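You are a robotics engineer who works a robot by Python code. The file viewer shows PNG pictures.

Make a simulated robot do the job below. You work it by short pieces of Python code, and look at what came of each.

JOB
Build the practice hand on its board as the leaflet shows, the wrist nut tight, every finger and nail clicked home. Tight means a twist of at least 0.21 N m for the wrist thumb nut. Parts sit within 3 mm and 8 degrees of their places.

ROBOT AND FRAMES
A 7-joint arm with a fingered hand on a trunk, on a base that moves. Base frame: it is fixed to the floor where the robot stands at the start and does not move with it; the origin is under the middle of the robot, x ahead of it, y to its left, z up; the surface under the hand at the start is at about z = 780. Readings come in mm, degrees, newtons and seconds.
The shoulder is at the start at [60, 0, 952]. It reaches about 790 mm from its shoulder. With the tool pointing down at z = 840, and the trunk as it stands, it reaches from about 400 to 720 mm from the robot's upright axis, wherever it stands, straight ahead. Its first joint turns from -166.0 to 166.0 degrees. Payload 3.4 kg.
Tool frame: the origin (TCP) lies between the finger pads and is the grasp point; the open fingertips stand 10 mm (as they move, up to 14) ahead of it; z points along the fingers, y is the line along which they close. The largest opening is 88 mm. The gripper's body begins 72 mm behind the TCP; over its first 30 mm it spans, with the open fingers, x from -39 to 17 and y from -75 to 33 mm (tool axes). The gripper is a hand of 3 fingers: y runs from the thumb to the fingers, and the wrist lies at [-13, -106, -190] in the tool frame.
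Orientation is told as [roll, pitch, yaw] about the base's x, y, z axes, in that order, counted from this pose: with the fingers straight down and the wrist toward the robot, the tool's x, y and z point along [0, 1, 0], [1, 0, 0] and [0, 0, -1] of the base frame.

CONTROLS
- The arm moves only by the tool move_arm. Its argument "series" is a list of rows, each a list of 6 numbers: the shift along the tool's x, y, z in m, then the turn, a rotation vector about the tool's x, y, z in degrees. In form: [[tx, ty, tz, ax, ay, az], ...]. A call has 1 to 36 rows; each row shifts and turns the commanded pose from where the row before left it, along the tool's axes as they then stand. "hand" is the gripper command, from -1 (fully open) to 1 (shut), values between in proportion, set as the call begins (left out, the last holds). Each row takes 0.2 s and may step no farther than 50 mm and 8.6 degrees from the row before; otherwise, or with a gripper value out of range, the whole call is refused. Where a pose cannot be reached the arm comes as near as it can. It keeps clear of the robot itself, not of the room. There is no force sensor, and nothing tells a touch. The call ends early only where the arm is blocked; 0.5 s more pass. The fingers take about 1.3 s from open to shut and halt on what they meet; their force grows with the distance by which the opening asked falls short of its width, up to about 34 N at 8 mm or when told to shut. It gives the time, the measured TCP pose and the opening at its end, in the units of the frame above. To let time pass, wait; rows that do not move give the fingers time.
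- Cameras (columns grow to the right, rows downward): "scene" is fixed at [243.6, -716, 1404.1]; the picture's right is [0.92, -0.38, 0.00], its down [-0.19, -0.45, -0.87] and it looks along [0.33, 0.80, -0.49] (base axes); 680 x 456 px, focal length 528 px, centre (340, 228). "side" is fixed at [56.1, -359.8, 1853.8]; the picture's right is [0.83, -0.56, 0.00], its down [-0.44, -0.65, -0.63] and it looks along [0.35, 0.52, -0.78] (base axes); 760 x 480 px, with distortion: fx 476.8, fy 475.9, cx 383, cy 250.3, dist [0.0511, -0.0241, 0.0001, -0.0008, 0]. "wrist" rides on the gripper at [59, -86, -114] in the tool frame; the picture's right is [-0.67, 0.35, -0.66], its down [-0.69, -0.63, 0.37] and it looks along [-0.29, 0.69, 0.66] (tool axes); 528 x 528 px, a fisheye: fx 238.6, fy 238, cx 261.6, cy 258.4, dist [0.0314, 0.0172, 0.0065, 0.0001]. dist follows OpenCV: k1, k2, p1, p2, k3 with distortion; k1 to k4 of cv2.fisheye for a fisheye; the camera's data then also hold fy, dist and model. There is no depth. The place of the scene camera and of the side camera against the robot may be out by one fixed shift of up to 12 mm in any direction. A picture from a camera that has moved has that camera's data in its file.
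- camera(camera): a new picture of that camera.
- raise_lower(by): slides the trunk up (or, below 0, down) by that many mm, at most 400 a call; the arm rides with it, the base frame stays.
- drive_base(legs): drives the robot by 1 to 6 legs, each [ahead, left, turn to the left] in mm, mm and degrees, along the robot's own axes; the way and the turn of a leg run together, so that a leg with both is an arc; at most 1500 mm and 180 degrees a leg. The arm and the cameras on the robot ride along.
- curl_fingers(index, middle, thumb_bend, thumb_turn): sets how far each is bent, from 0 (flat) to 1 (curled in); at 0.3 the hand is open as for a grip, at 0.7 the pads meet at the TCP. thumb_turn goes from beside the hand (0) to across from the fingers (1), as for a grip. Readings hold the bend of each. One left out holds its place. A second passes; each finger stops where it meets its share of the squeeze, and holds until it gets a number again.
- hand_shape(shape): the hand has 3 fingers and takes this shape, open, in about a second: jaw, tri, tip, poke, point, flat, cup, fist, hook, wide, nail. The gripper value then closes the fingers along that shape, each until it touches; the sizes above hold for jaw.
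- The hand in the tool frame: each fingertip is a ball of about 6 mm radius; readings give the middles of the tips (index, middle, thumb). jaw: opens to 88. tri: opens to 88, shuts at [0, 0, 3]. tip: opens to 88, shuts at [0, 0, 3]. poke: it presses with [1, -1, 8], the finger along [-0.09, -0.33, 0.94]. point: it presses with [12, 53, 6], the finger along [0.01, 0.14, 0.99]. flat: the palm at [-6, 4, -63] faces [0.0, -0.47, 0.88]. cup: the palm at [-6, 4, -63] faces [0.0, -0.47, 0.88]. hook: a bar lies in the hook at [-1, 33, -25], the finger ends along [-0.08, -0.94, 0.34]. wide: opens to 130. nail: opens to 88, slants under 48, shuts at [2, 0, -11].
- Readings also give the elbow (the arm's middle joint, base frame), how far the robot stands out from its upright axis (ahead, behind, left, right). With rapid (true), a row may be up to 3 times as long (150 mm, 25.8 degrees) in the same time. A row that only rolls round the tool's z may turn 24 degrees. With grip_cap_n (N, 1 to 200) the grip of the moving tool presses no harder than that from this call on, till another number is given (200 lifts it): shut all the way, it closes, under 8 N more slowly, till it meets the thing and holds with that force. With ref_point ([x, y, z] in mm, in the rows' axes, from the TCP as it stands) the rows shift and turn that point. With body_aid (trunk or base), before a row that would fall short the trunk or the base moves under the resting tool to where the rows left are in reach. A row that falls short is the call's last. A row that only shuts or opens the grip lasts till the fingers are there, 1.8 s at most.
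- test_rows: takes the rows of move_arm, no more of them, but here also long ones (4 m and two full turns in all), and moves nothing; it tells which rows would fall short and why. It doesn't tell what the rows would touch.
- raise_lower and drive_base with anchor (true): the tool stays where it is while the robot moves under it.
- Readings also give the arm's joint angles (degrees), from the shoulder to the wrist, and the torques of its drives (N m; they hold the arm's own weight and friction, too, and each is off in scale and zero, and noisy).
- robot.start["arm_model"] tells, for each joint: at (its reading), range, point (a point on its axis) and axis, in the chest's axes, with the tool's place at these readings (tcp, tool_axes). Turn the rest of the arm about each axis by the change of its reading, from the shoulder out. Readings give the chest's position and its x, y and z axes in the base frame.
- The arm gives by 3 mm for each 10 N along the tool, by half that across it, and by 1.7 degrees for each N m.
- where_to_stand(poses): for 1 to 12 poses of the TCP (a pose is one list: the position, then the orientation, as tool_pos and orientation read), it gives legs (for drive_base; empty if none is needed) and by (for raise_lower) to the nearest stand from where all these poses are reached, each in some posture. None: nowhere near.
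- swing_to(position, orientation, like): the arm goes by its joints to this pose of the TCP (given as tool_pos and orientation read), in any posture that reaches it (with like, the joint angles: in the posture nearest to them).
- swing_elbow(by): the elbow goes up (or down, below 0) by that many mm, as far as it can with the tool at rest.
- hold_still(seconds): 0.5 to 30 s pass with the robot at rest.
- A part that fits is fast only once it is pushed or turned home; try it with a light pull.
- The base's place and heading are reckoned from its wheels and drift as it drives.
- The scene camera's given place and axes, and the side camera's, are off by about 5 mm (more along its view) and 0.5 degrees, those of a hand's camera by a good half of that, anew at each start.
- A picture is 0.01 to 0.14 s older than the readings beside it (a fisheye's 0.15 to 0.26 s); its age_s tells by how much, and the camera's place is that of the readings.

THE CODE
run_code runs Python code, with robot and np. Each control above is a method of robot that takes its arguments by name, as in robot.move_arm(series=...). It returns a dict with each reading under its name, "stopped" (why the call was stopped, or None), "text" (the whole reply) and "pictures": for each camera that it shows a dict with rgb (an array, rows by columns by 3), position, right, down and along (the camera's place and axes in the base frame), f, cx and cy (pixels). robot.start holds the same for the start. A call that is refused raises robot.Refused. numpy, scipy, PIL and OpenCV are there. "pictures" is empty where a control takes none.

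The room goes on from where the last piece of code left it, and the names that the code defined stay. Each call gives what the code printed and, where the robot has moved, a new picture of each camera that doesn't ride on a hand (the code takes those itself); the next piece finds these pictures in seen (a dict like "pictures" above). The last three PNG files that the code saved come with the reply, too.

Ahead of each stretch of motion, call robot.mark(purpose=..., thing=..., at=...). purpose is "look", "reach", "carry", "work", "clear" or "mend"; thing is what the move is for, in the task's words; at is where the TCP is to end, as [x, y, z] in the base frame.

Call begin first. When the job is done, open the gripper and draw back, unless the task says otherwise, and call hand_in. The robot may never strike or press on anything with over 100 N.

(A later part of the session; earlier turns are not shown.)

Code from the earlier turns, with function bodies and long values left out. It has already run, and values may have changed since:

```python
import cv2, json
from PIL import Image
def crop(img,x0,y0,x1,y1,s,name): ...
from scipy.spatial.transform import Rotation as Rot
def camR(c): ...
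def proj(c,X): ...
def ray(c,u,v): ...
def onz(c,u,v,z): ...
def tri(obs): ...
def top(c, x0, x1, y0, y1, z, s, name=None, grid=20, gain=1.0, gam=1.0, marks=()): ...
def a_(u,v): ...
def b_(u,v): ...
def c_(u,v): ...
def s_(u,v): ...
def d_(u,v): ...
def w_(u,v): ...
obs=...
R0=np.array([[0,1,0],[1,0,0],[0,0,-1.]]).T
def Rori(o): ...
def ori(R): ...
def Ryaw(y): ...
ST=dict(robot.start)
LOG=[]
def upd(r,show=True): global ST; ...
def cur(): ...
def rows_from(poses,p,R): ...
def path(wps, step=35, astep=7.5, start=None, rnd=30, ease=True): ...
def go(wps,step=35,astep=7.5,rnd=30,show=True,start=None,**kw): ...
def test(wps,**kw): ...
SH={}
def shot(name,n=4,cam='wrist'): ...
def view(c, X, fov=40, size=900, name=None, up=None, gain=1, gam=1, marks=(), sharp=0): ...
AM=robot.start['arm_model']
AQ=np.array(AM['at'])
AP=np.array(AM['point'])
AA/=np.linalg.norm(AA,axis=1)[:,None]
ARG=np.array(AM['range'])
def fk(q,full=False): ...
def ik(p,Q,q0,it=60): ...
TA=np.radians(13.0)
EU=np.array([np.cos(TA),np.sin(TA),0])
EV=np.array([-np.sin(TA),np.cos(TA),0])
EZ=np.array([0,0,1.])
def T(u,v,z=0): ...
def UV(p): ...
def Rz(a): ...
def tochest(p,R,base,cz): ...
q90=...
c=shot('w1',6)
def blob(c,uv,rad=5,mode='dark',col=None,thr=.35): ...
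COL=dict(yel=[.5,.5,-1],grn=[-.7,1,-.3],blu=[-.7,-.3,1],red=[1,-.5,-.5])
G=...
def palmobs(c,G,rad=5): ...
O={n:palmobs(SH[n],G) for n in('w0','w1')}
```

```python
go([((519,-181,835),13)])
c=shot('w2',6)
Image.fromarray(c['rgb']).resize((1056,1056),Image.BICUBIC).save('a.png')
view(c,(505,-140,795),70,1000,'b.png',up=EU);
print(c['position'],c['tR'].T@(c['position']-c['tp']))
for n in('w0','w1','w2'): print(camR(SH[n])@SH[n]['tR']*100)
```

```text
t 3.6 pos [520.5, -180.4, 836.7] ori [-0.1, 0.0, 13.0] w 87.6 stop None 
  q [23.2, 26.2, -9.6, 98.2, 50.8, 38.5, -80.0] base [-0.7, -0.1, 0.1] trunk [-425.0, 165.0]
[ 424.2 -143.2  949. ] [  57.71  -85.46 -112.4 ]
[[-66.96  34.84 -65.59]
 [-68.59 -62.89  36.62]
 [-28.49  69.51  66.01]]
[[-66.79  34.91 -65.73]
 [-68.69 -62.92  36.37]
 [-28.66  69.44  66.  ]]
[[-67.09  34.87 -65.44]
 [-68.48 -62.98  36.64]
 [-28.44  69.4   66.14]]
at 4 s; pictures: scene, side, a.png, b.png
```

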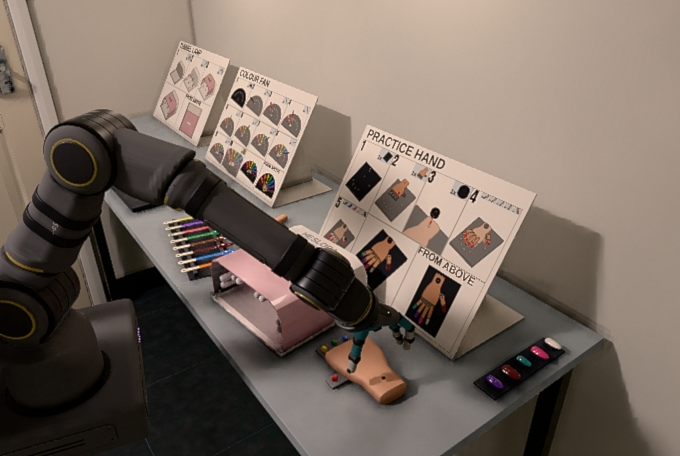

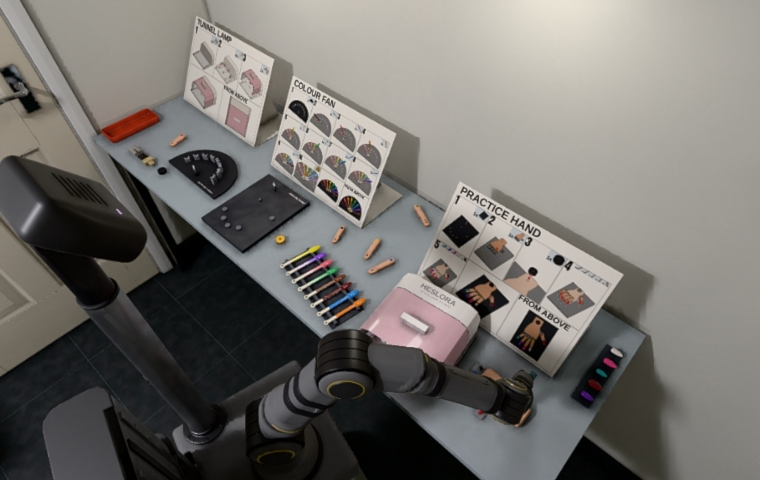

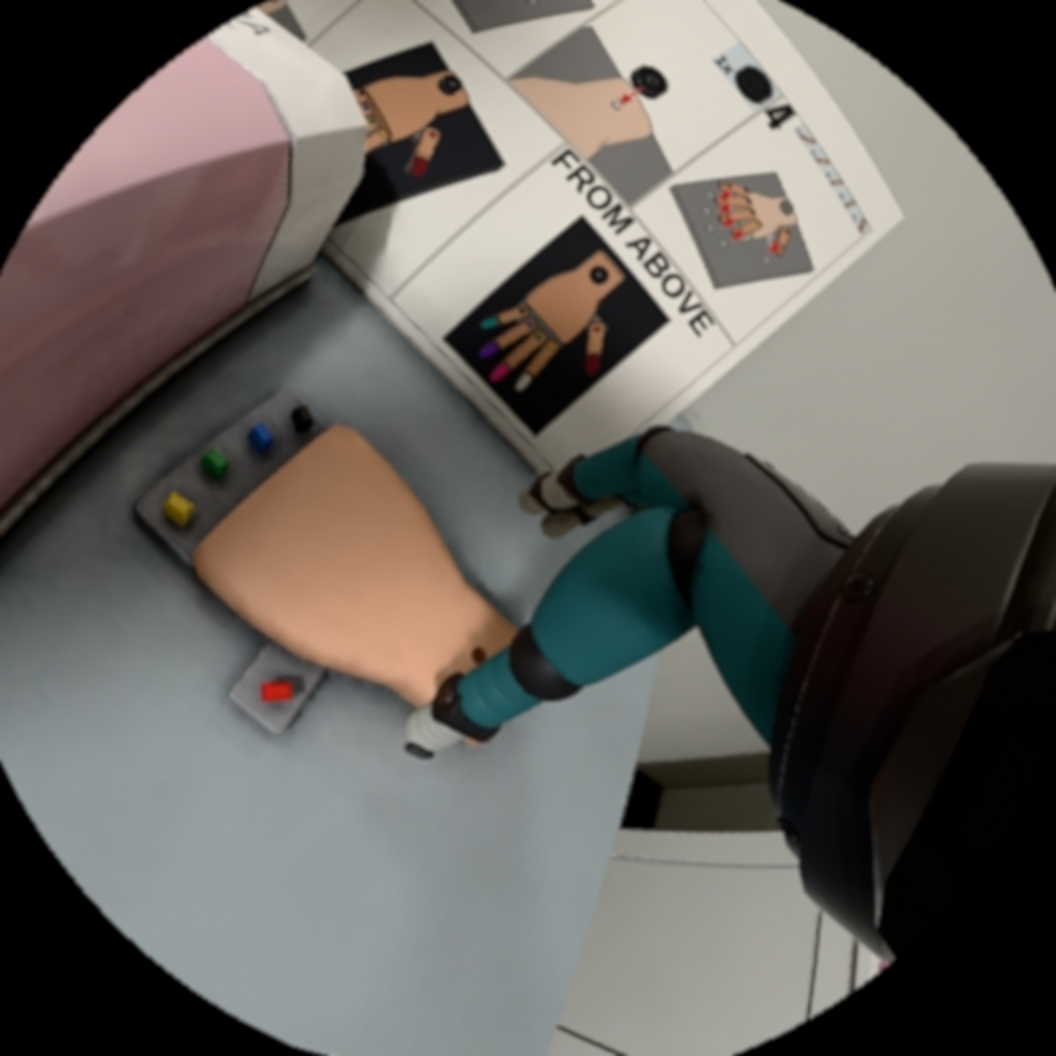

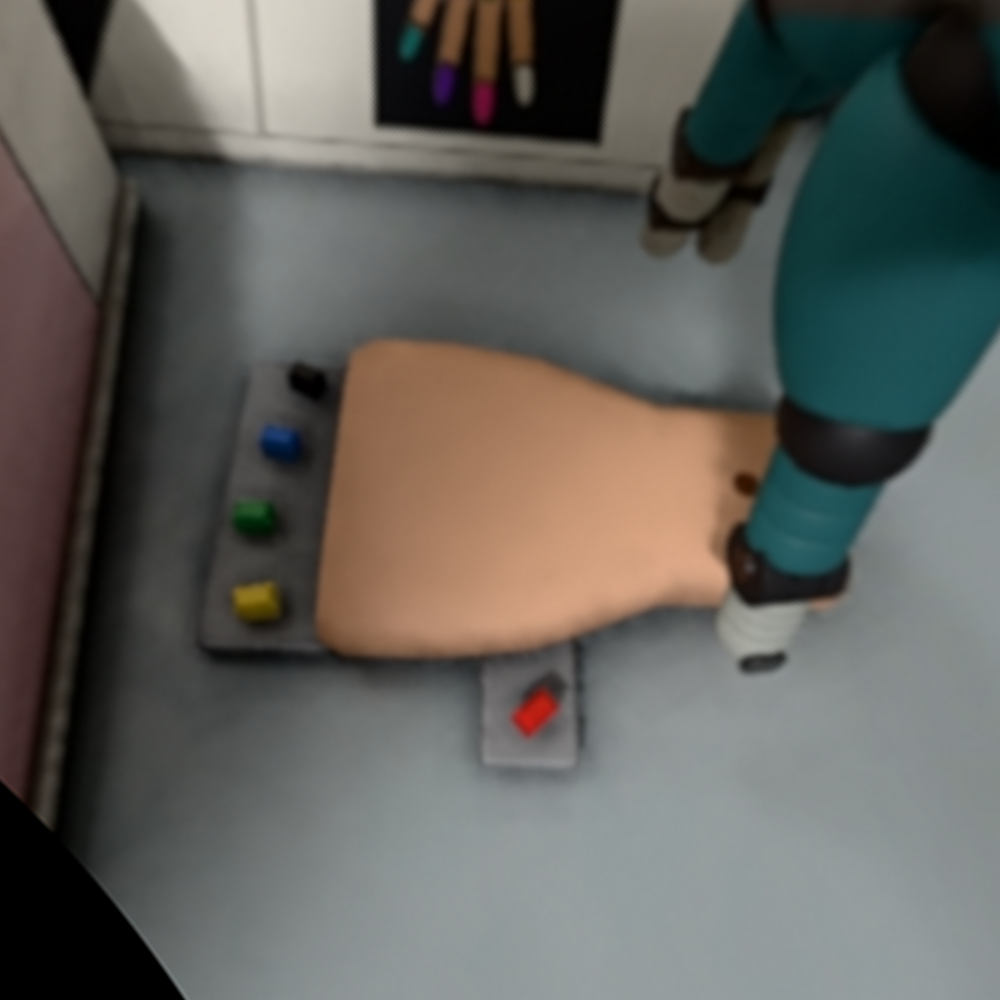

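```python
from scipy.sparse import lil_matrix
CAMT=np.array([59,-86,-114.]); CAMT=np.array([58.6,-85.2,-114.2])
CAMR=Rot.from_matrix(np.array([camR(SH[n])@SH[n]['tR'] for n in('w0','w1','w2')])).mean().as_matrix() # rows: cam axes in tool
def withpose(c,pos,R):
    d=dict(c); d['position']=np.array(pos); d['right'],d['down'],d['along']=R; return d
def gray(c):
    if 'g' not in c: c['g']=cv2.cvtColor(c['rgb'],cv2.COLOR_RGB2GRAY).astype(np.float32)
    return c['g']
def handmask(c):
    m=np.ones(c['rgb'].shape[:2],np.uint8)
    if c.get('model')=='fisheye':
        yy,xx=np.mgrid[:528,:528]; m[np.hypot(xx-262,yy-258)>285]=0
        cv2.fillPoly(m,[np.array([(250,245),(320,205),(375,218),(425,252),(480,222),(528,222),(528,528),(440,490),(375,405),(378,370),(342,325),(250,378),(205,388),(192,365),(245,312),(262,275)])],0)
    m[:4]=0;m[-4:]=0;m[:,:4]=0;m[:,-4:]=0
    return m
def patch(c,X,ex,ey,half,s):
    g=np.arange(-half,half+1)*s
    Pp=X+g[None,:,None]*ex+g[:,None,None]*ey
    uv=proj(c,Pp).astype(np.float32)
    ok=cv2.remap(c['mask'] if 'mask' in c else handmask(c),uv[...,0],uv[...,1],cv2.INTER_NEAREST)
    return cv2.remap(gray(c),uv[...,0],uv[...,1],cv2.INTER_CUBIC),ok
def match(cr,uvr,cn,X,n,half=14,srch=10,s=1.0,mincc=.9):
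    o,d=ray(cr,*uvr); X=o+d*((X-o)@n)/(d@n)
    ex=np.cross([0.01,0.02,1] if abs(n[2])<.9 else [1,0,0],n);ex/=np.linalg.norm(ex);ey=np.cross(n,ex)
    if (X-cn['position'])@camR(cn)[2]<=0 and cn.get('model')!='fisheye': return None
    A,oa=patch(cr,X,ex,ey,half,s);B,ob=patch(cn,X,ex,ey,half+srch,s)
    if not oa.all() or not ob[srch-3:-srch+3,srch-3:-srch+3].all(): return None
    A=cv2.GaussianBlur(A,(0,0),1);B=cv2.GaussianBlur(B,(0,0),1)
    M=cv2.matchTemplate(B,A,cv2.TM_CCOEFF_NORMED); i,j=np.unravel_index(M.argmax(),M.shape)
    if M[i,j]<mincc or i in(0,2*srch) or j in(0,2*srch): return None
    gx=(M[i,j+1]-M[i,j-1])/2;gy=(M[i+1,j]-M[i-1,j])/2
    H=np.array([[M[i,j+1]-2*M[i,j]+M[i,j-1],(M[i+1,j+1]+M[i-1,j-1]-M[i+1,j-1]-M[i-1,j+1])/4],[0,M[i+1,j]-2*M[i,j]+M[i-1,j]]]);H[1,0]=H[0,1]
    ev=np.linalg.eigvalsh(-H)
    if ev[0]<.12*ev[1] or ev[0]<=0: return None
    dx,dy=-np.linalg.solve(H,[gx,gy])
    if max(abs(dx),abs(dy))>1.2: return None
    return tuple(proj(cn,X+(j+dx-srch)*s*ex+(i+dy-srch)*s*ey))
def planefeat(c,O,ex,ey,W,H,s=1.0,md=16,N=150):
    xs=np.arange(0,W,s);ys=np.arange(0,H,s); Pp=O+xs[None,:,None]*ex+ys[:,None,None]*ey
    uv=proj(c,Pp).astype(np.float32); im=cv2.remap(gray(c),uv[...,0],uv[...,1],cv2.INTER_CUBIC)
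    ok=cv2.erode(cv2.remap(handmask(c),uv[...,0],uv[...,1],cv2.INTER_NEAREST),np.ones((31,31),np.uint8),borderValue=0)
    f=cv2.goodFeaturesToTrack(im,N,.02,md/s,mask=ok,blockSize=11)
    return [O+p[0]*s*ex+p[1]*s*ey for p in f[:,0]],im
def unit(v): v=np.array(v,float); return v/np.linalg.norm(v)
TL=np.array([704.85,258.64,1042.83]);TR=np.array([802.28,-150.22,1044.51]);BR=np.array([656.86,-186.15,783.8])
lex=unit(TR-TL);ley=unit(BR-TR);ley=unit(ley-lex*(ley@lex));LN=np.cross(lex,ley)
PT={};OB={};NRM={};REF={}
V={k:SH[k] for k in('w0','w1','w2','sc0','sd0')}
for c in V.values(): c['mask']=handmask(c); gray(c)
fs,im=planefeat(V['w1'],TL,lex,ley,420,300)
for i,X in enumerate(fs):
    uv=tuple(proj(V['w1'],X)); o={'w1':uv}
    for n in('w0','w2','sc0','sd0'):
        m=match(V['w1'],uv,V[n],X,LN,srch=16,mincc=.85)
        if m: o[n]=m
    if len(o)>=3: PT['L%d'%i]=X;OB['L%d'%i]=o;NRM['L%d'%i]=LN;REF['L%d'%i]='w1'
print(len(fs),len(PT),{n:sum(n in o for o in OB.values()) for n in V})
G2=dict(hole=(526,-198,800),yel=(468.5,-89.5,789),grn=(488.8,-81,789),blu=(510.4,-80,789),blk=(530,-80,789),red=(460,-158,789))
O['w2']=palmobs(SH['w2'],G2,9); O['w2']['hole']=blob(SH['w2'],(239,327),4)
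for k in G:
    PT[k]=np.array(G[k],float);OB[k]={n:O[n][k] for n in O}
    OB[k]['sc0']=blob(V['sc0'],obs[k][0][1:],4,'col' if k in COL else 'dark',COL.get(k)); OB[k]['sd0']=blob(V['sd0'],obs[k][1][1:],3,'col' if k in COL else 'dark',COL.get(k))
    print(k,np.round(list(OB[k].values()),1).tolist())
Image.fromarray(np.clip(im,0,255).astype(np.uint8)).resize((1260,900)).save('a.png')
```

```text
78 70 {'w0': 70, 'w1': 70, 'w2': 43, 'sc0': 67, 'sd0': 64}
hole [[222.0, 313.3], [211.8, 338.2], [239.2, 327.7], [382.9, 377.4], [515.3, 408.3]]
yel [[157.0, 299.1], [102.0, 297.2], [88.9, 253.1], [323.8, 348.0], [463.6, 384.9]]
grn [[160.4, 287.1], [112.2, 278.4], [107.2, 230.6], [333.2, 341.7], [467.6, 377.3]]
blu [[167.3, 277.9], [127.6, 265.5], [130.4, 217.3], [344.4, 337.3], [474.4, 372.1]]
blk [[173.2, 271.4], [140.9, 256.6], [150.4, 211.5], [355.2, 334.5], [480.7, 368.2]]
red [[184.8, 329.0], [142.5, 356.4], [137.7, 345.4], [334.0, 377.3], [480.2, 411.5]]
at 4 s; pictures: a.png
```

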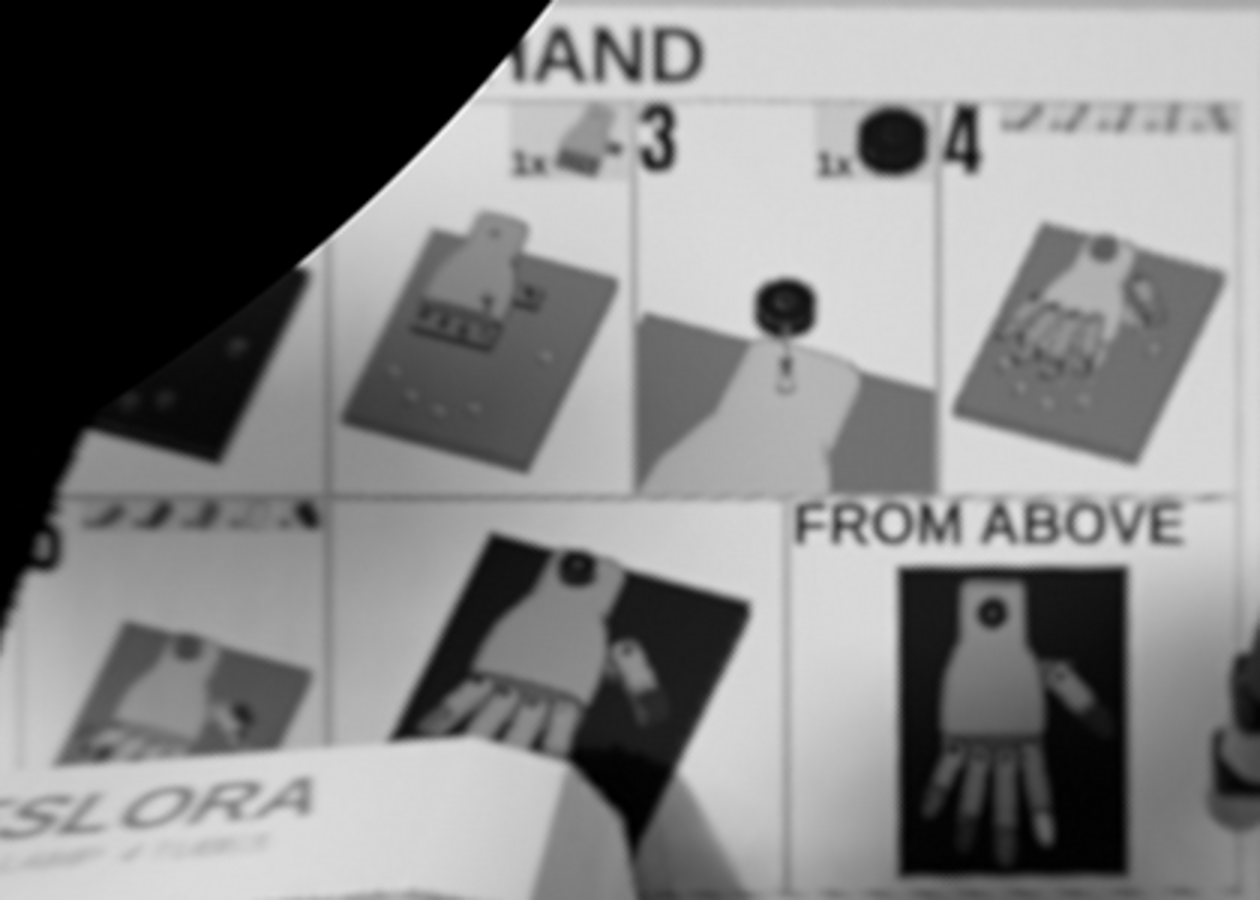

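```python
shot('sc1',8,'scene');shot('sd1',8,'side')
for n in('sc1','sd1'): SH[n]['mask']=handmask(SH[n]);gray(SH[n])
FTL=np.array([584.88,912.78,1042]);FTR=np.array([680.85,493.43,1045]);FBR=np.array([537.89,463.73,784.12])
fex=unit(FTR-FTL);fey=unit(FBR-FTR);fey=unit(fey-fex*(fey@fex));FN=np.cross(fex,fey)
fs,im=planefeat(SH['sd1'],FTL,fex,fey,420,300,s=1.5,md=22)
k=0
for i,X in enumerate(fs):
    uv=tuple(proj(SH['sd1'],X)); m=match(SH['sd1'],uv,SH['sc1'],X,FN,srch=10,s=2.0,half=12,mincc=.85)
    if m: PT['F%d'%i]=X;OB['F%d'%i]={'sd0':uv,'sc0':m};k+=1
print(len(fs),k)
for nme,o in dict(nut=[a_(241,263),b_(432,452)],ynut=[a_(642,525),b_(1141,864)],pad=[a_(647,440),b_(1092,738)],p1=[a_(432,390),b_(808,683)],p2=[a_(403,418),b_(802,736)],p3=[a_(403,444),b_(826,779)],p4=[a_(452,456),b_(892,795)]).items():
    PT[nme]=tri(o)[0];OB[nme]={'sc0':o[0][1:],'sd0':o[1][1:]}
def toolreads(c):
    Rt2=camR(c).T@CAMR; p2=c['position']-Rt2@CAMT
    return (c['tp']+p2)/2,Rot.from_matrix(np.array([c['tR'],Rt2])).mean().as_matrix()
for n in('w0','w1','w2'): V[n]['stand']=0
SOL={}
def BA(verbose=True,sp=.6,sr=.08,extra=None,only=None):
    names=[n for n in V if only is None or n in only]; pk=[k for k in PT if sum(n in names for n in OB[k])>=2]
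    stands=sorted({V[n].get('stand',0) for n in names}-{0})
    iv={n:6+6*i for i,n in enumerate(names)}; b=6+6*len(names); ist={s:b+3*i for i,s in enumerate(stands)}; b+=3*len(stands); ip={k:b+3*i for i,k in enumerate(pk)}
    x0=np.zeros(b+3*len(pk))
    for k in pk: x0[ip[k]:ip[k]+3]=PT[k]
    if 'ex' in SOL: x0[:6]=SOL['ex']
    for n in names: x0[iv[n]:iv[n]+6]=SOL.get(n,np.zeros(6))
    for s in stands: x0[ist[s]:ist[s]+3]=SOL.get(('s',s),np.zeros(3))
    rd={n:toolreads(V[n]) for n in names if V[n].get('model')=='fisheye'}
    lists={n:[k for k in pk if n in OB[k]] for n in names}
    idx={n:np.array([ip[k] for k in lists[n]],int) for n in names}; uvs={n:np.array([OB[k][n] for k in lists[n]]).reshape(-1,2) for n in names}
    sg={n:np.array([SIG.get(k,.25 if k[0] in'LF' else .5) for k in lists[n]]) for n in names}
    def rv(a): return Rot.from_rotvec(np.radians(a)).as_matrix()
    def pose(x,n):
        d=x[iv[n]:iv[n]+6];c=V[n]
        if n in rd:
            p,R=rd[n]; p=p+d[:3];R=rv(d[3:])@R; s=c.get('stand',0)
            if s: e=x[ist[s]:ist[s]+3]; o=np.r_[c['base'][:2],0]; p=o+Rz(e[2])@(p-o)+[e[0],e[1],0]; R=Rz(e[2])@R
            return withpose(c,p+R@(CAMT+x[:3]),CAMR@rv(x[3:6]).T@R.T),p,R
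        return withpose(c,c['position']+d[:3],camR(c)@rv(d[3:]).T),None,None
    def vres(x,n):
        cc=pose(x,n)[0]; X=x[idx[n][:,None]+np.arange(3)]
        e=(proj(cc,X)-uvs[n])/sg[n][:,None]; m=np.linalg.norm(e,axis=1,keepdims=True)
        return (e*np.sqrt(np.log1p((m/2)**2+1e-12)/((m/2)**2+1e-12))).ravel()
    pw=np.zeros(len(x0)); pw[:3]=1/2.;pw[3:6]=1/.3
    for n in names: pw[iv[n]:iv[n]+6]=[1/sp]*3+[1/sr]*3 if n in rd else [1/10]*3+[1/.6]*3
    for s in stands: pw[ist[s]:ist[s]+3]=[1/15,1/15,1/1.5]
    x=x0.copy();lam=1e-4
    def allres(x): return np.concatenate([vres(x,n) for n in names]+[(x*pw)[:b]]+([extra(x,ip)] if extra else []))
    for it in range(25):
        r=allres(x);J=np.zeros((len(r),len(x)));o=0
        for n in names:
            r0=vres(x,n);m=len(r0);cols=list(range(iv[n],iv[n]+6))
            if n in rd:
                cols+=list(range(6)); s=V[n].get('stand',0)
                if s: cols+=list(range(ist[s],ist[s]+3))
            for j in cols:
                y=x.copy();y[j]+=1e-4;J[o:o+m,j]=(vres(y,n)-r0)/1e-4
            for a in range(3):
                y=x.copy();y[idx[n]+a]+=1e-4;d=(vres(y,n)-r0)/1e-4
                J[o+np.arange(m),np.repeat(idx[n]+a,2)]=d
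            o+=m
        J[o+np.arange(b),np.arange(b)]=pw[:b];o+=b
        if extra:
            e0=extra(x,ip)
            for j in range(b,len(x)):
                y=x.copy();y[j]+=1e-4;J[o:,j]=(extra(y,ip)-e0)/1e-4
        H=J.T@J;g=J.T@r
        for t in range(8):
            dx=-np.linalg.solve(H+lam*np.diag(np.diag(H)+1e-3),g)
            if (allres(x+dx)**2).sum()<(r**2).sum(): x=x+dx;lam/=10;break
            lam*=10
        if np.abs(dx).max()<.01: break
    C=np.linalg.inv(H+1e-6*np.eye(len(x)));sd=np.sqrt(np.diag(C))
    SOL['ex']=x[:6]
    for s in stands: SOL[('s',s)]=x[ist[s]:ist[s]+3]
    for k in pk: PT[k]=x[ip[k]:ip[k]+3].copy()
    for n in names:
        SOL[n]=x[iv[n]:iv[n]+6].copy(); cc,p,R=pose(x,n); cc['ap']=p;cc['aR']=R; CV[n]=cc
        e=np.linalg.norm(proj(cc,x[idx[n][:,None]+np.arange(3)])-uvs[n],axis=1)
        if verbose: print(n,SOL[n],'n',len(e),'med px %.2f max %.2f'%(np.median(e),e.max()))
    if verbose:
        print('ex',x[:6],'sd',sd[:6],[(s,SOL[('s',s)]) for s in stands])
        for k in pk:
            if k[0] not in 'LF': print(k,PT[k],sd[ip[k]:ip[k]+3],{n:round(float(np.linalg.norm(proj(CV[n],PT[k])-OB[k][n])),1) for n in OB[k] if n in names})
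CV={};SIG={}
BA()
```

```text
76 71
w0 [ 0.05  0.07  0.16 -0.05 -0.02  0.05] n 76 med px 0.07 max 9.84
w1 [ 0.11 -0.2  -0.01  0.07  0.05 -0.09] n 76 med px 0.06 max 0.42
w2 [-0.16  0.15 -0.09 -0.03 -0.02  0.04] n 49 med px 0.06 max 0.99
sc0 [-4.2  -4.7  -8.46  0.11 -0.07  0.16] n 151 med px 0.04 max 3.74
sd0 [ 3.19 -1.48 -7.78 -0.06 -0.19  0.28] n 148 med px 0.04 max 1.52
ex [ 0.44  0.11 -0.66 -0.08 -0.17  0.04] sd [1.83 1.83 1.94 0.16 0.18 0.21] []
hole [ 524.31 -198.18  801.14] [2.08 2.04 2.37] {'w0': 0.1, 'w1': 0.2, 'w2': 0.1, 'sc0': 0.1, 'sd0': 0.2}
yel [468.29 -90.97 789.84] [2.02 2.03 2.53] {'w0': 0.2, 'w1': 0.2, 'w2': 0.1, 'sc0': 0.1, 'sd0': 0.2}
grn [488.39 -82.41 789.79] [2.05 2.03 2.55] {'w0': 0.1, 'w1': 0.1, 'w2': 0.1, 'sc0': 0.0, 'sd0': 0.2}
blu [509.43 -81.25 791.52] [2.08 2.03 2.55] {'w0': 0.2, 'w1': 0.3, 'w2': 0.2, 'sc0': 0.1, 'sd0': 0.1}
blk [529.04 -81.93 789.38] [2.18 2.05 2.75] {'w0': 0.3, 'w1': 0.4, 'w2': 1.0, 'sc0': 1.2, 'sd0': 0.2}
red [ 459.42 -158.86  789.5 ] [2.01 2.02 2.44] {'w0': 0.1, 'w1': 0.2, 'w2': 0.1, 'sc0': 0.0, 'sd0': 0.1}
nut [ 125.51 1026.04  786.89] [4.93 8.31 5.81] {'sc0': 0.0, 'sd0': 0.0}
ynut [312.12 547.39 789.29] [3.36 4.89 4.24] {'sc0': 0.0, 'sd0': 0.0}
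pad [326.04 625.07 800.87] [3.6  5.34 4.45] {'sc0': 0.1, 'sd0': 0.2}
p1 [224.45 736.84 801.14] [3.93 6.02 4.76] {'sc0': 0.1, 'sd0': 0.1}
p2 [207.7  704.26 800.94] [3.83 5.79 4.65] {'sc0': 0.0, 'sd0': 0.0}
p3 [206.06 671.54 800.06] [3.73 5.61 4.56] {'sc0': 0.2, 'sd0': 0.2}
p4 [228.76 643.56 800.96] [3.64 5.41 4.46] {'sc0': 0.0, 'sd0': 0.0}
at 4 s; pictures: none, as the robot has not moved
```

```python
def tiles(lst,name,cols=3):
    ims=[i for i in lst]
    while len(ims)%cols: ims.append(np.zeros_like(ims[0]))
    Image.fromarray(np.vstack([np.hstack(ims[i:i+cols]) for i in range(0,len(ims),cols)])).save(name)
def zoom(c,X,mm=40,size=400,marks=(),up=None,**kw):
    d=np.linalg.norm(np.asarray(X,float)-c['position'])
    return view(c,X,2*np.degrees(np.arctan(mm/2/d)),size,marks=marks,up=up,**kw)
Z=[zoom(CV[n],(657,-188,778),60,400,gam=.8) for n in('w0','w1','sc0','sd0')]+[zoom(CV[n],(449,-151,782),60,400,gam=.8) for n in('w1','w2','sc0','sd0')]
tiles([z['im'] for z in Z],'a.png',4)
Z2=[zoom(CV[n],(525,-210,790),90,500,gam=.8) for n in('sc0','sd0','w0')]
tiles([z['im'] for z in Z2],'b.png',3)
```

```text
at 4 s; pictures: a.png, b.png
```

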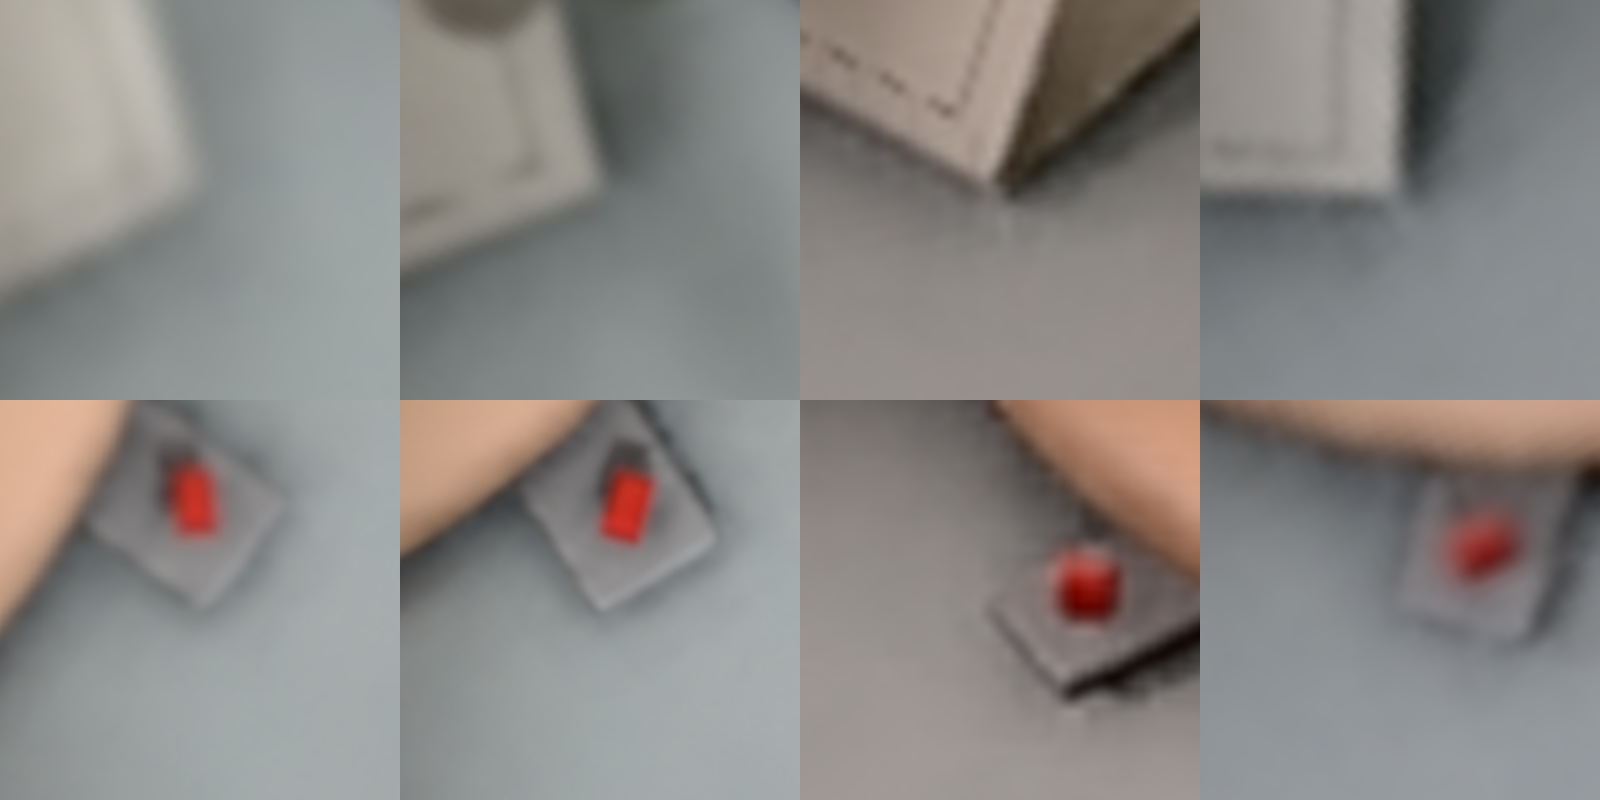

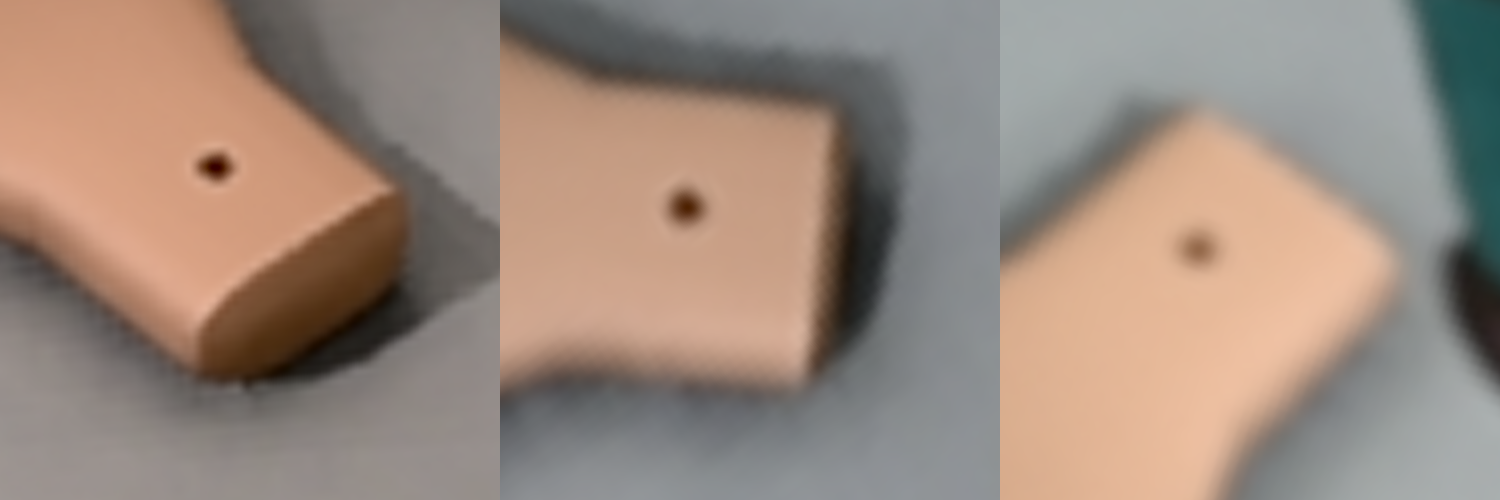

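```python
def edgefit(c,A,B,w=3,sign=0,n=30,chan=None):
    # refine a straight level edge from A to B; returns points on the plane z=A[2]
    A=np.array(A,float);B=np.array(B,float);d=unit(B-A);nn=np.array([-d[1],d[0],0]);ts=np.linspace(0,1,n);os_=np.arange(-w,w+.01,.1)
    Pp=A+ts[:,None,None]*(B-A)+os_[None,:,None]*nn; uv=proj(c,Pp).astype(np.float32)
    src=c['rgb'].astype(np.float32)@np.array(chan if chan is not None else [1/3]*3,np.float32)
    I=cv2.remap(src,uv[...,0],uv[...,1],cv2.INTER_CUBIC); I=cv2.GaussianBlur(I,(0,0),sigmaX=2,sigmaY=.6); g=np.gradient(I,axis=1)
    g=np.abs(g) if sign==0 else g*sign; g=np.clip(g-.6*g.max(1,keepdims=True),0,None); o=(g*os_).sum(1)/np.maximum(g.sum(1),1e-9)
    wt=np.ones(n)
    for i in range(5):
        k=np.polyfit(ts,o,1,w=wt); r=o-np.polyval(k,ts); wt=1/(1+(r/.25)**2)
    A2=A+k[1]*nn;B2=B+(k[0]+k[1])*nn
    return A2,B2,float(np.degrees(np.arctan2(*(B2-A2)[1::-1]))),float(np.median(np.abs(r)))
top(CV['w2'],440,570,-230,-50,782.5,7,'a.png',grid=10,gam=.8)
for n in('w1','w2'):
    print(edgefit(CV[n],(460,-80,782.5),(528,-64.5,782.5),4),edgefit(CV[n],(456,-84,782.5),(461,-104,782.5),3))
```

```text
(array([459.91, -79.62, 782.5 ]), array([527.96, -64.33, 782.5 ]), 12.663203373004464, 0.13972728874063628) (array([457.09, -83.73, 782.5 ]), array([ 461.23, -103.94,  782.5 ]), -78.44677478828238, 0.07887038912848193)
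(array([459.87, -79.42, 782.5 ]), array([527.81, -63.66, 782.5 ]), 13.060896098417059, 0.12187614400895236) (array([457.1 , -83.72, 782.5 ]), array([ 461.6 , -103.85,  782.5 ]), -77.42088698741976, 0.03559432716144262)
at 4 s; pictures: a.png
```

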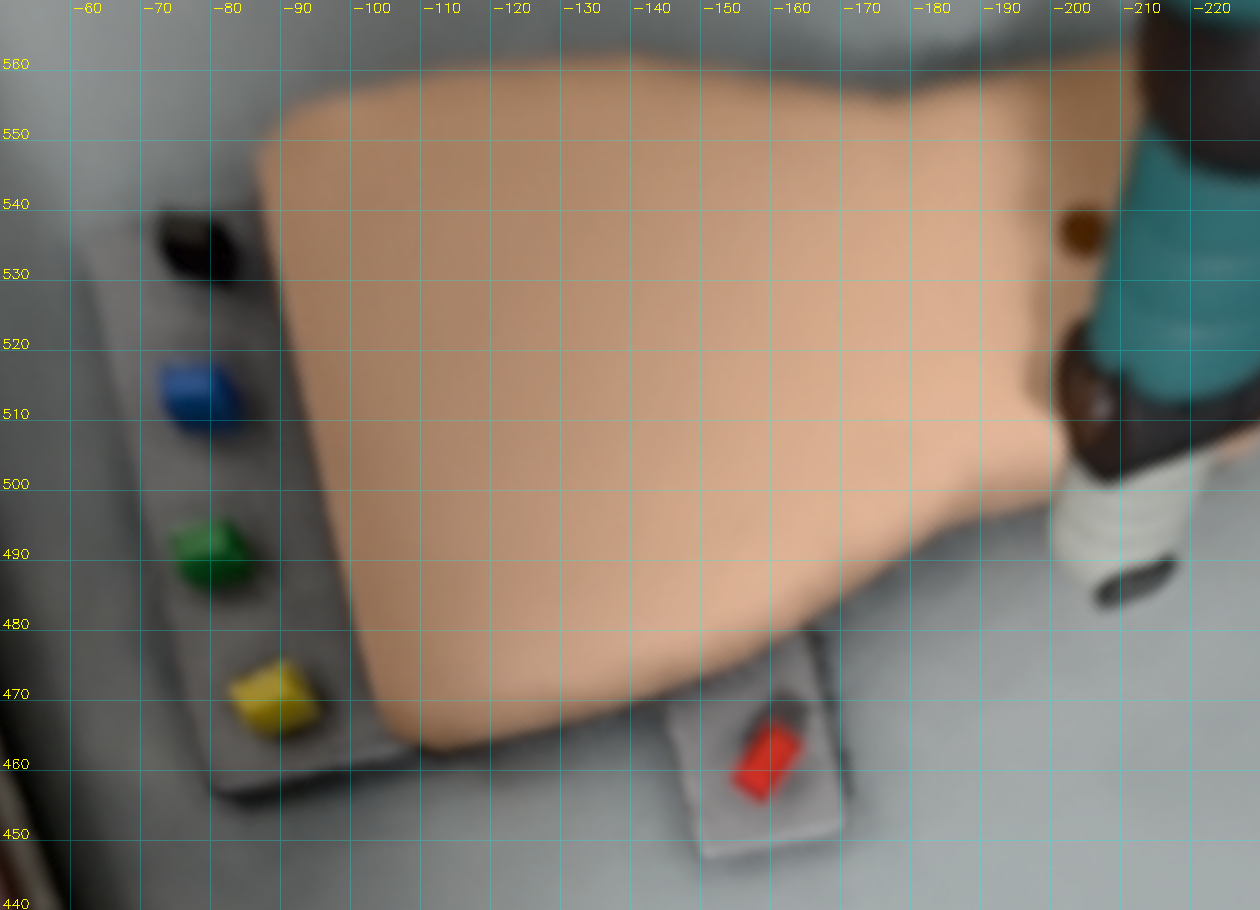

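```python
EST=[CV['w2']['ap'].copy(),CV['w2']['aR'].copy()]; print(EST[0],ori(EST[1]))
def mv(wps,step=35,astep=7.5,rnd=30,show=True,pad=0,**kw):
    rows=path(wps,step,astep,rnd=rnd,start=tuple(EST))+[[0.]*6]*pad
    assert len(rows)<=36,len(rows)
    r=upd(robot.move_arm(series=rows,**kw),show)
    a,b=wps[-1]; EST[0]=np.array(a,float);EST[1]=b if isinstance(b,np.ndarray) else Ryaw(b)
    if r['stopped']: print('STOPPED',r['text'])
    return r
def grip(h,n=1,**kw):
    r=upd(robot.move_arm(series=[[0.]*6]*n,hand=h,**kw)); print('  tips',r['fingertips'],'bend',r['bend']); return r
mv([((521,-183.6,797),13)],step=20)
c=shot('w3',6)
grip(1)
c=shot('w4',6)
Image.fromarray(np.hstack([SH['w3']['rgb'],SH['w4']['rgb']])).resize((1584,792),Image.BICUBIC).save('a.png')
print(ST['text'])
```

```text
[ 520.25 -180.64  835.64] [-0.08 -0.   13.02]
t 4.9 pos [520.5, -184.1, 797.2] ori [-0.2, 0.0, 13.0] w 87.6 stop None 
  q [25.9, 30.7, -6.7, 99.2, 55.7, 34.6, -86.8] base [-0.7, -0.1, 0.1] trunk [-425.0, 165.0]
t 7.3 pos [520.5, -183.8, 797.4] ori [-0.1, 0.0, 13.0] w 38.7 stop None 
  q [25.8, 30.7, -6.7, 99.2, 55.7, 34.6, -86.8] base [-0.7, -0.1, 0.1] trunk [-425.0, 165.0]
  tips [[3.5, 29.5, 3.6], [-9.4, 30.6, 2.8], [0.0, -30.3, 2.2]] bend [0.48, 0.48, 0.55, 1.0]
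time_s: 7.3
tool_pos: [520.5, -183.8, 797.4]
orientation: [-0.1, 0.0, 13.0]
width: 38.7
shape: jaw
bend: [0.48, 0.48, 0.55, 1.0]
fingertips: [[3.5, 29.5, 3.6], [-9.4, 30.6, 2.8], [0.0, -30.3, 2.2]]
joint angles: [25.8, 30.7, -6.7, 99.2, 55.7, 34.6, -86.8]
joint torques: [0.3, -7.44, -0.63, -5.17, 0.09, -0.03, 0.02]
elbow: [202.9, -74.1, 1159.3]
joints allow a turn about the tool's z of: [170.0, -90.0]
trunk travel left (down, up): [-425.0, 165.0]
robot x, y, heading: [-0.7, -0.1, 0.1]
stands out: [580.0, 245.0, 250.0, 268.0]
chest position: [0.0, 0.4, 951.6]
chest axes: [[1.0, 0.0, 0.0002], [0.0, 1.0, -0.0002], [-0.0002, 0.0002, 1.0]]
at 7 s; pictures: scene, side, a.png
```

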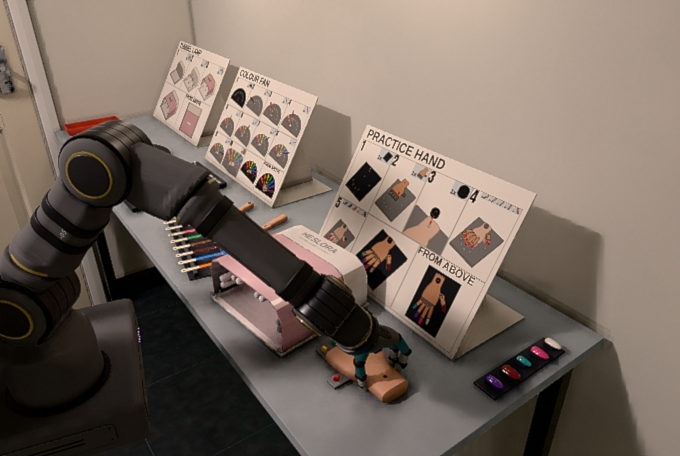

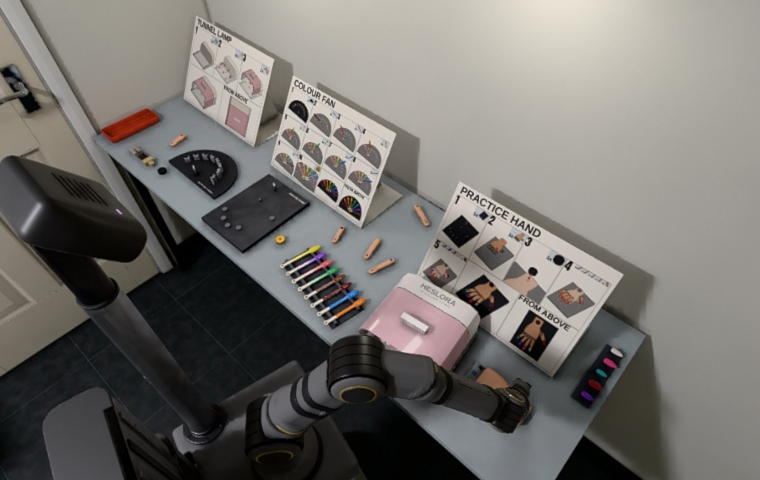

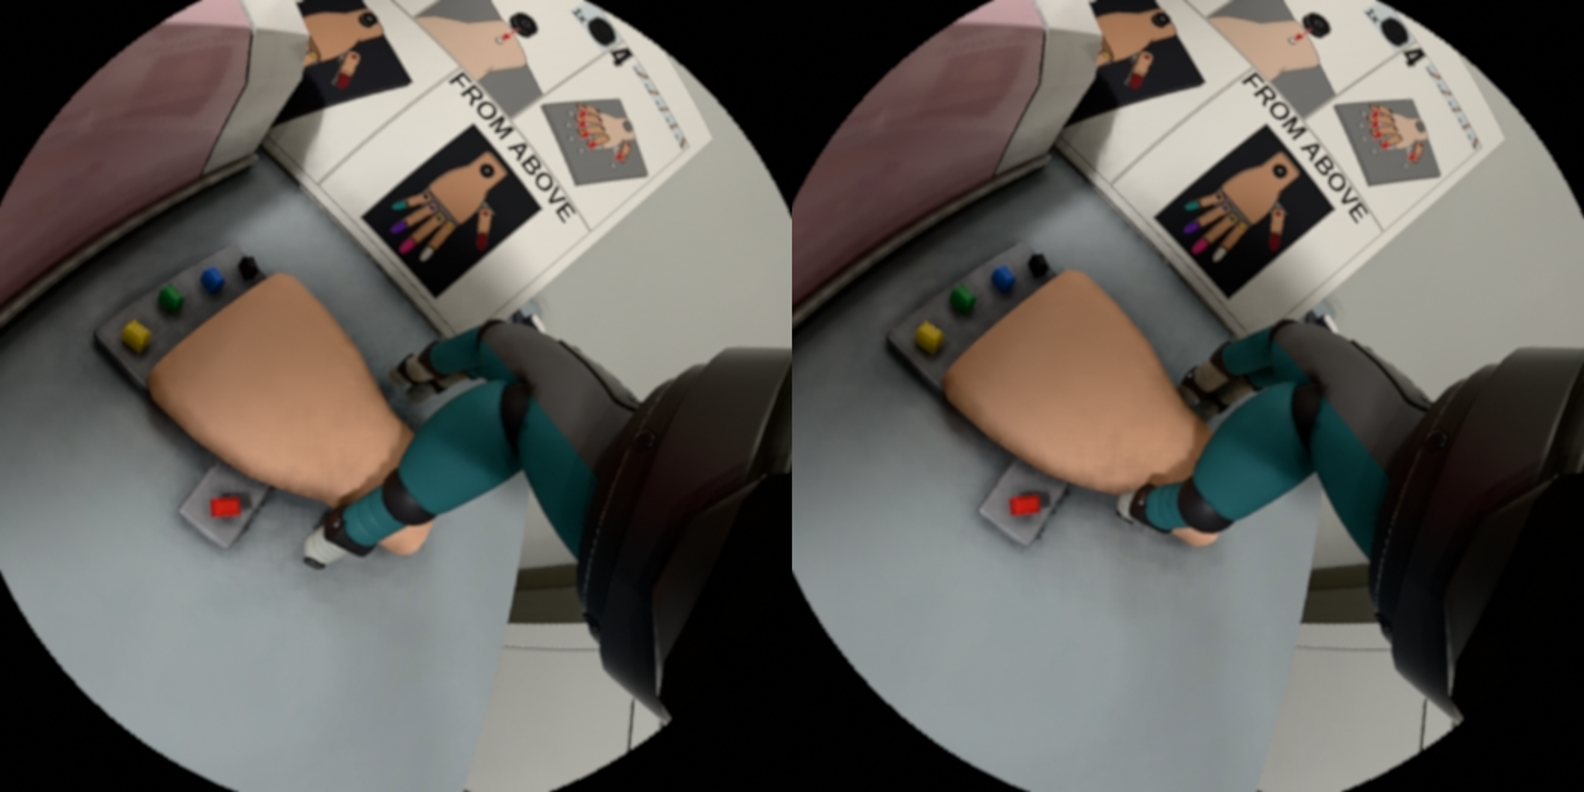

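```python
robot.mark(purpose='carry',thing='palm',at=[372,726,810])
mv([((521,-183.6,840),13)],step=14)
print(ST['fingertips'])
c=shot('w5',6); shot('sc5',6,'scene')
Image.fromarray(np.hstack([SH['w4']['rgb'],SH['w5']['rgb']])).resize((1584,792),Image.BICUBIC).save('a.png')
crop(SH['sc5']['rgb'],300,280,430,410,7,'b.png')
```

```text
t 8.9 pos [521.7, -183.5, 840.8] ori [-0.3, 0.0, 13.0] w 38.7 stop None 
  q [23.5, 26.0, -9.5, 97.6, 49.8, 39.0, -79.1] base [-0.7, -0.1, 0.1] trunk [-425.0, 165.0]
[[3.5, 29.5, 3.6], [-10.2, 30.1, 3.3], [0.0, -30.3, 2.2]]
at 9 s; pictures: scene, side, a.png, b.png
```

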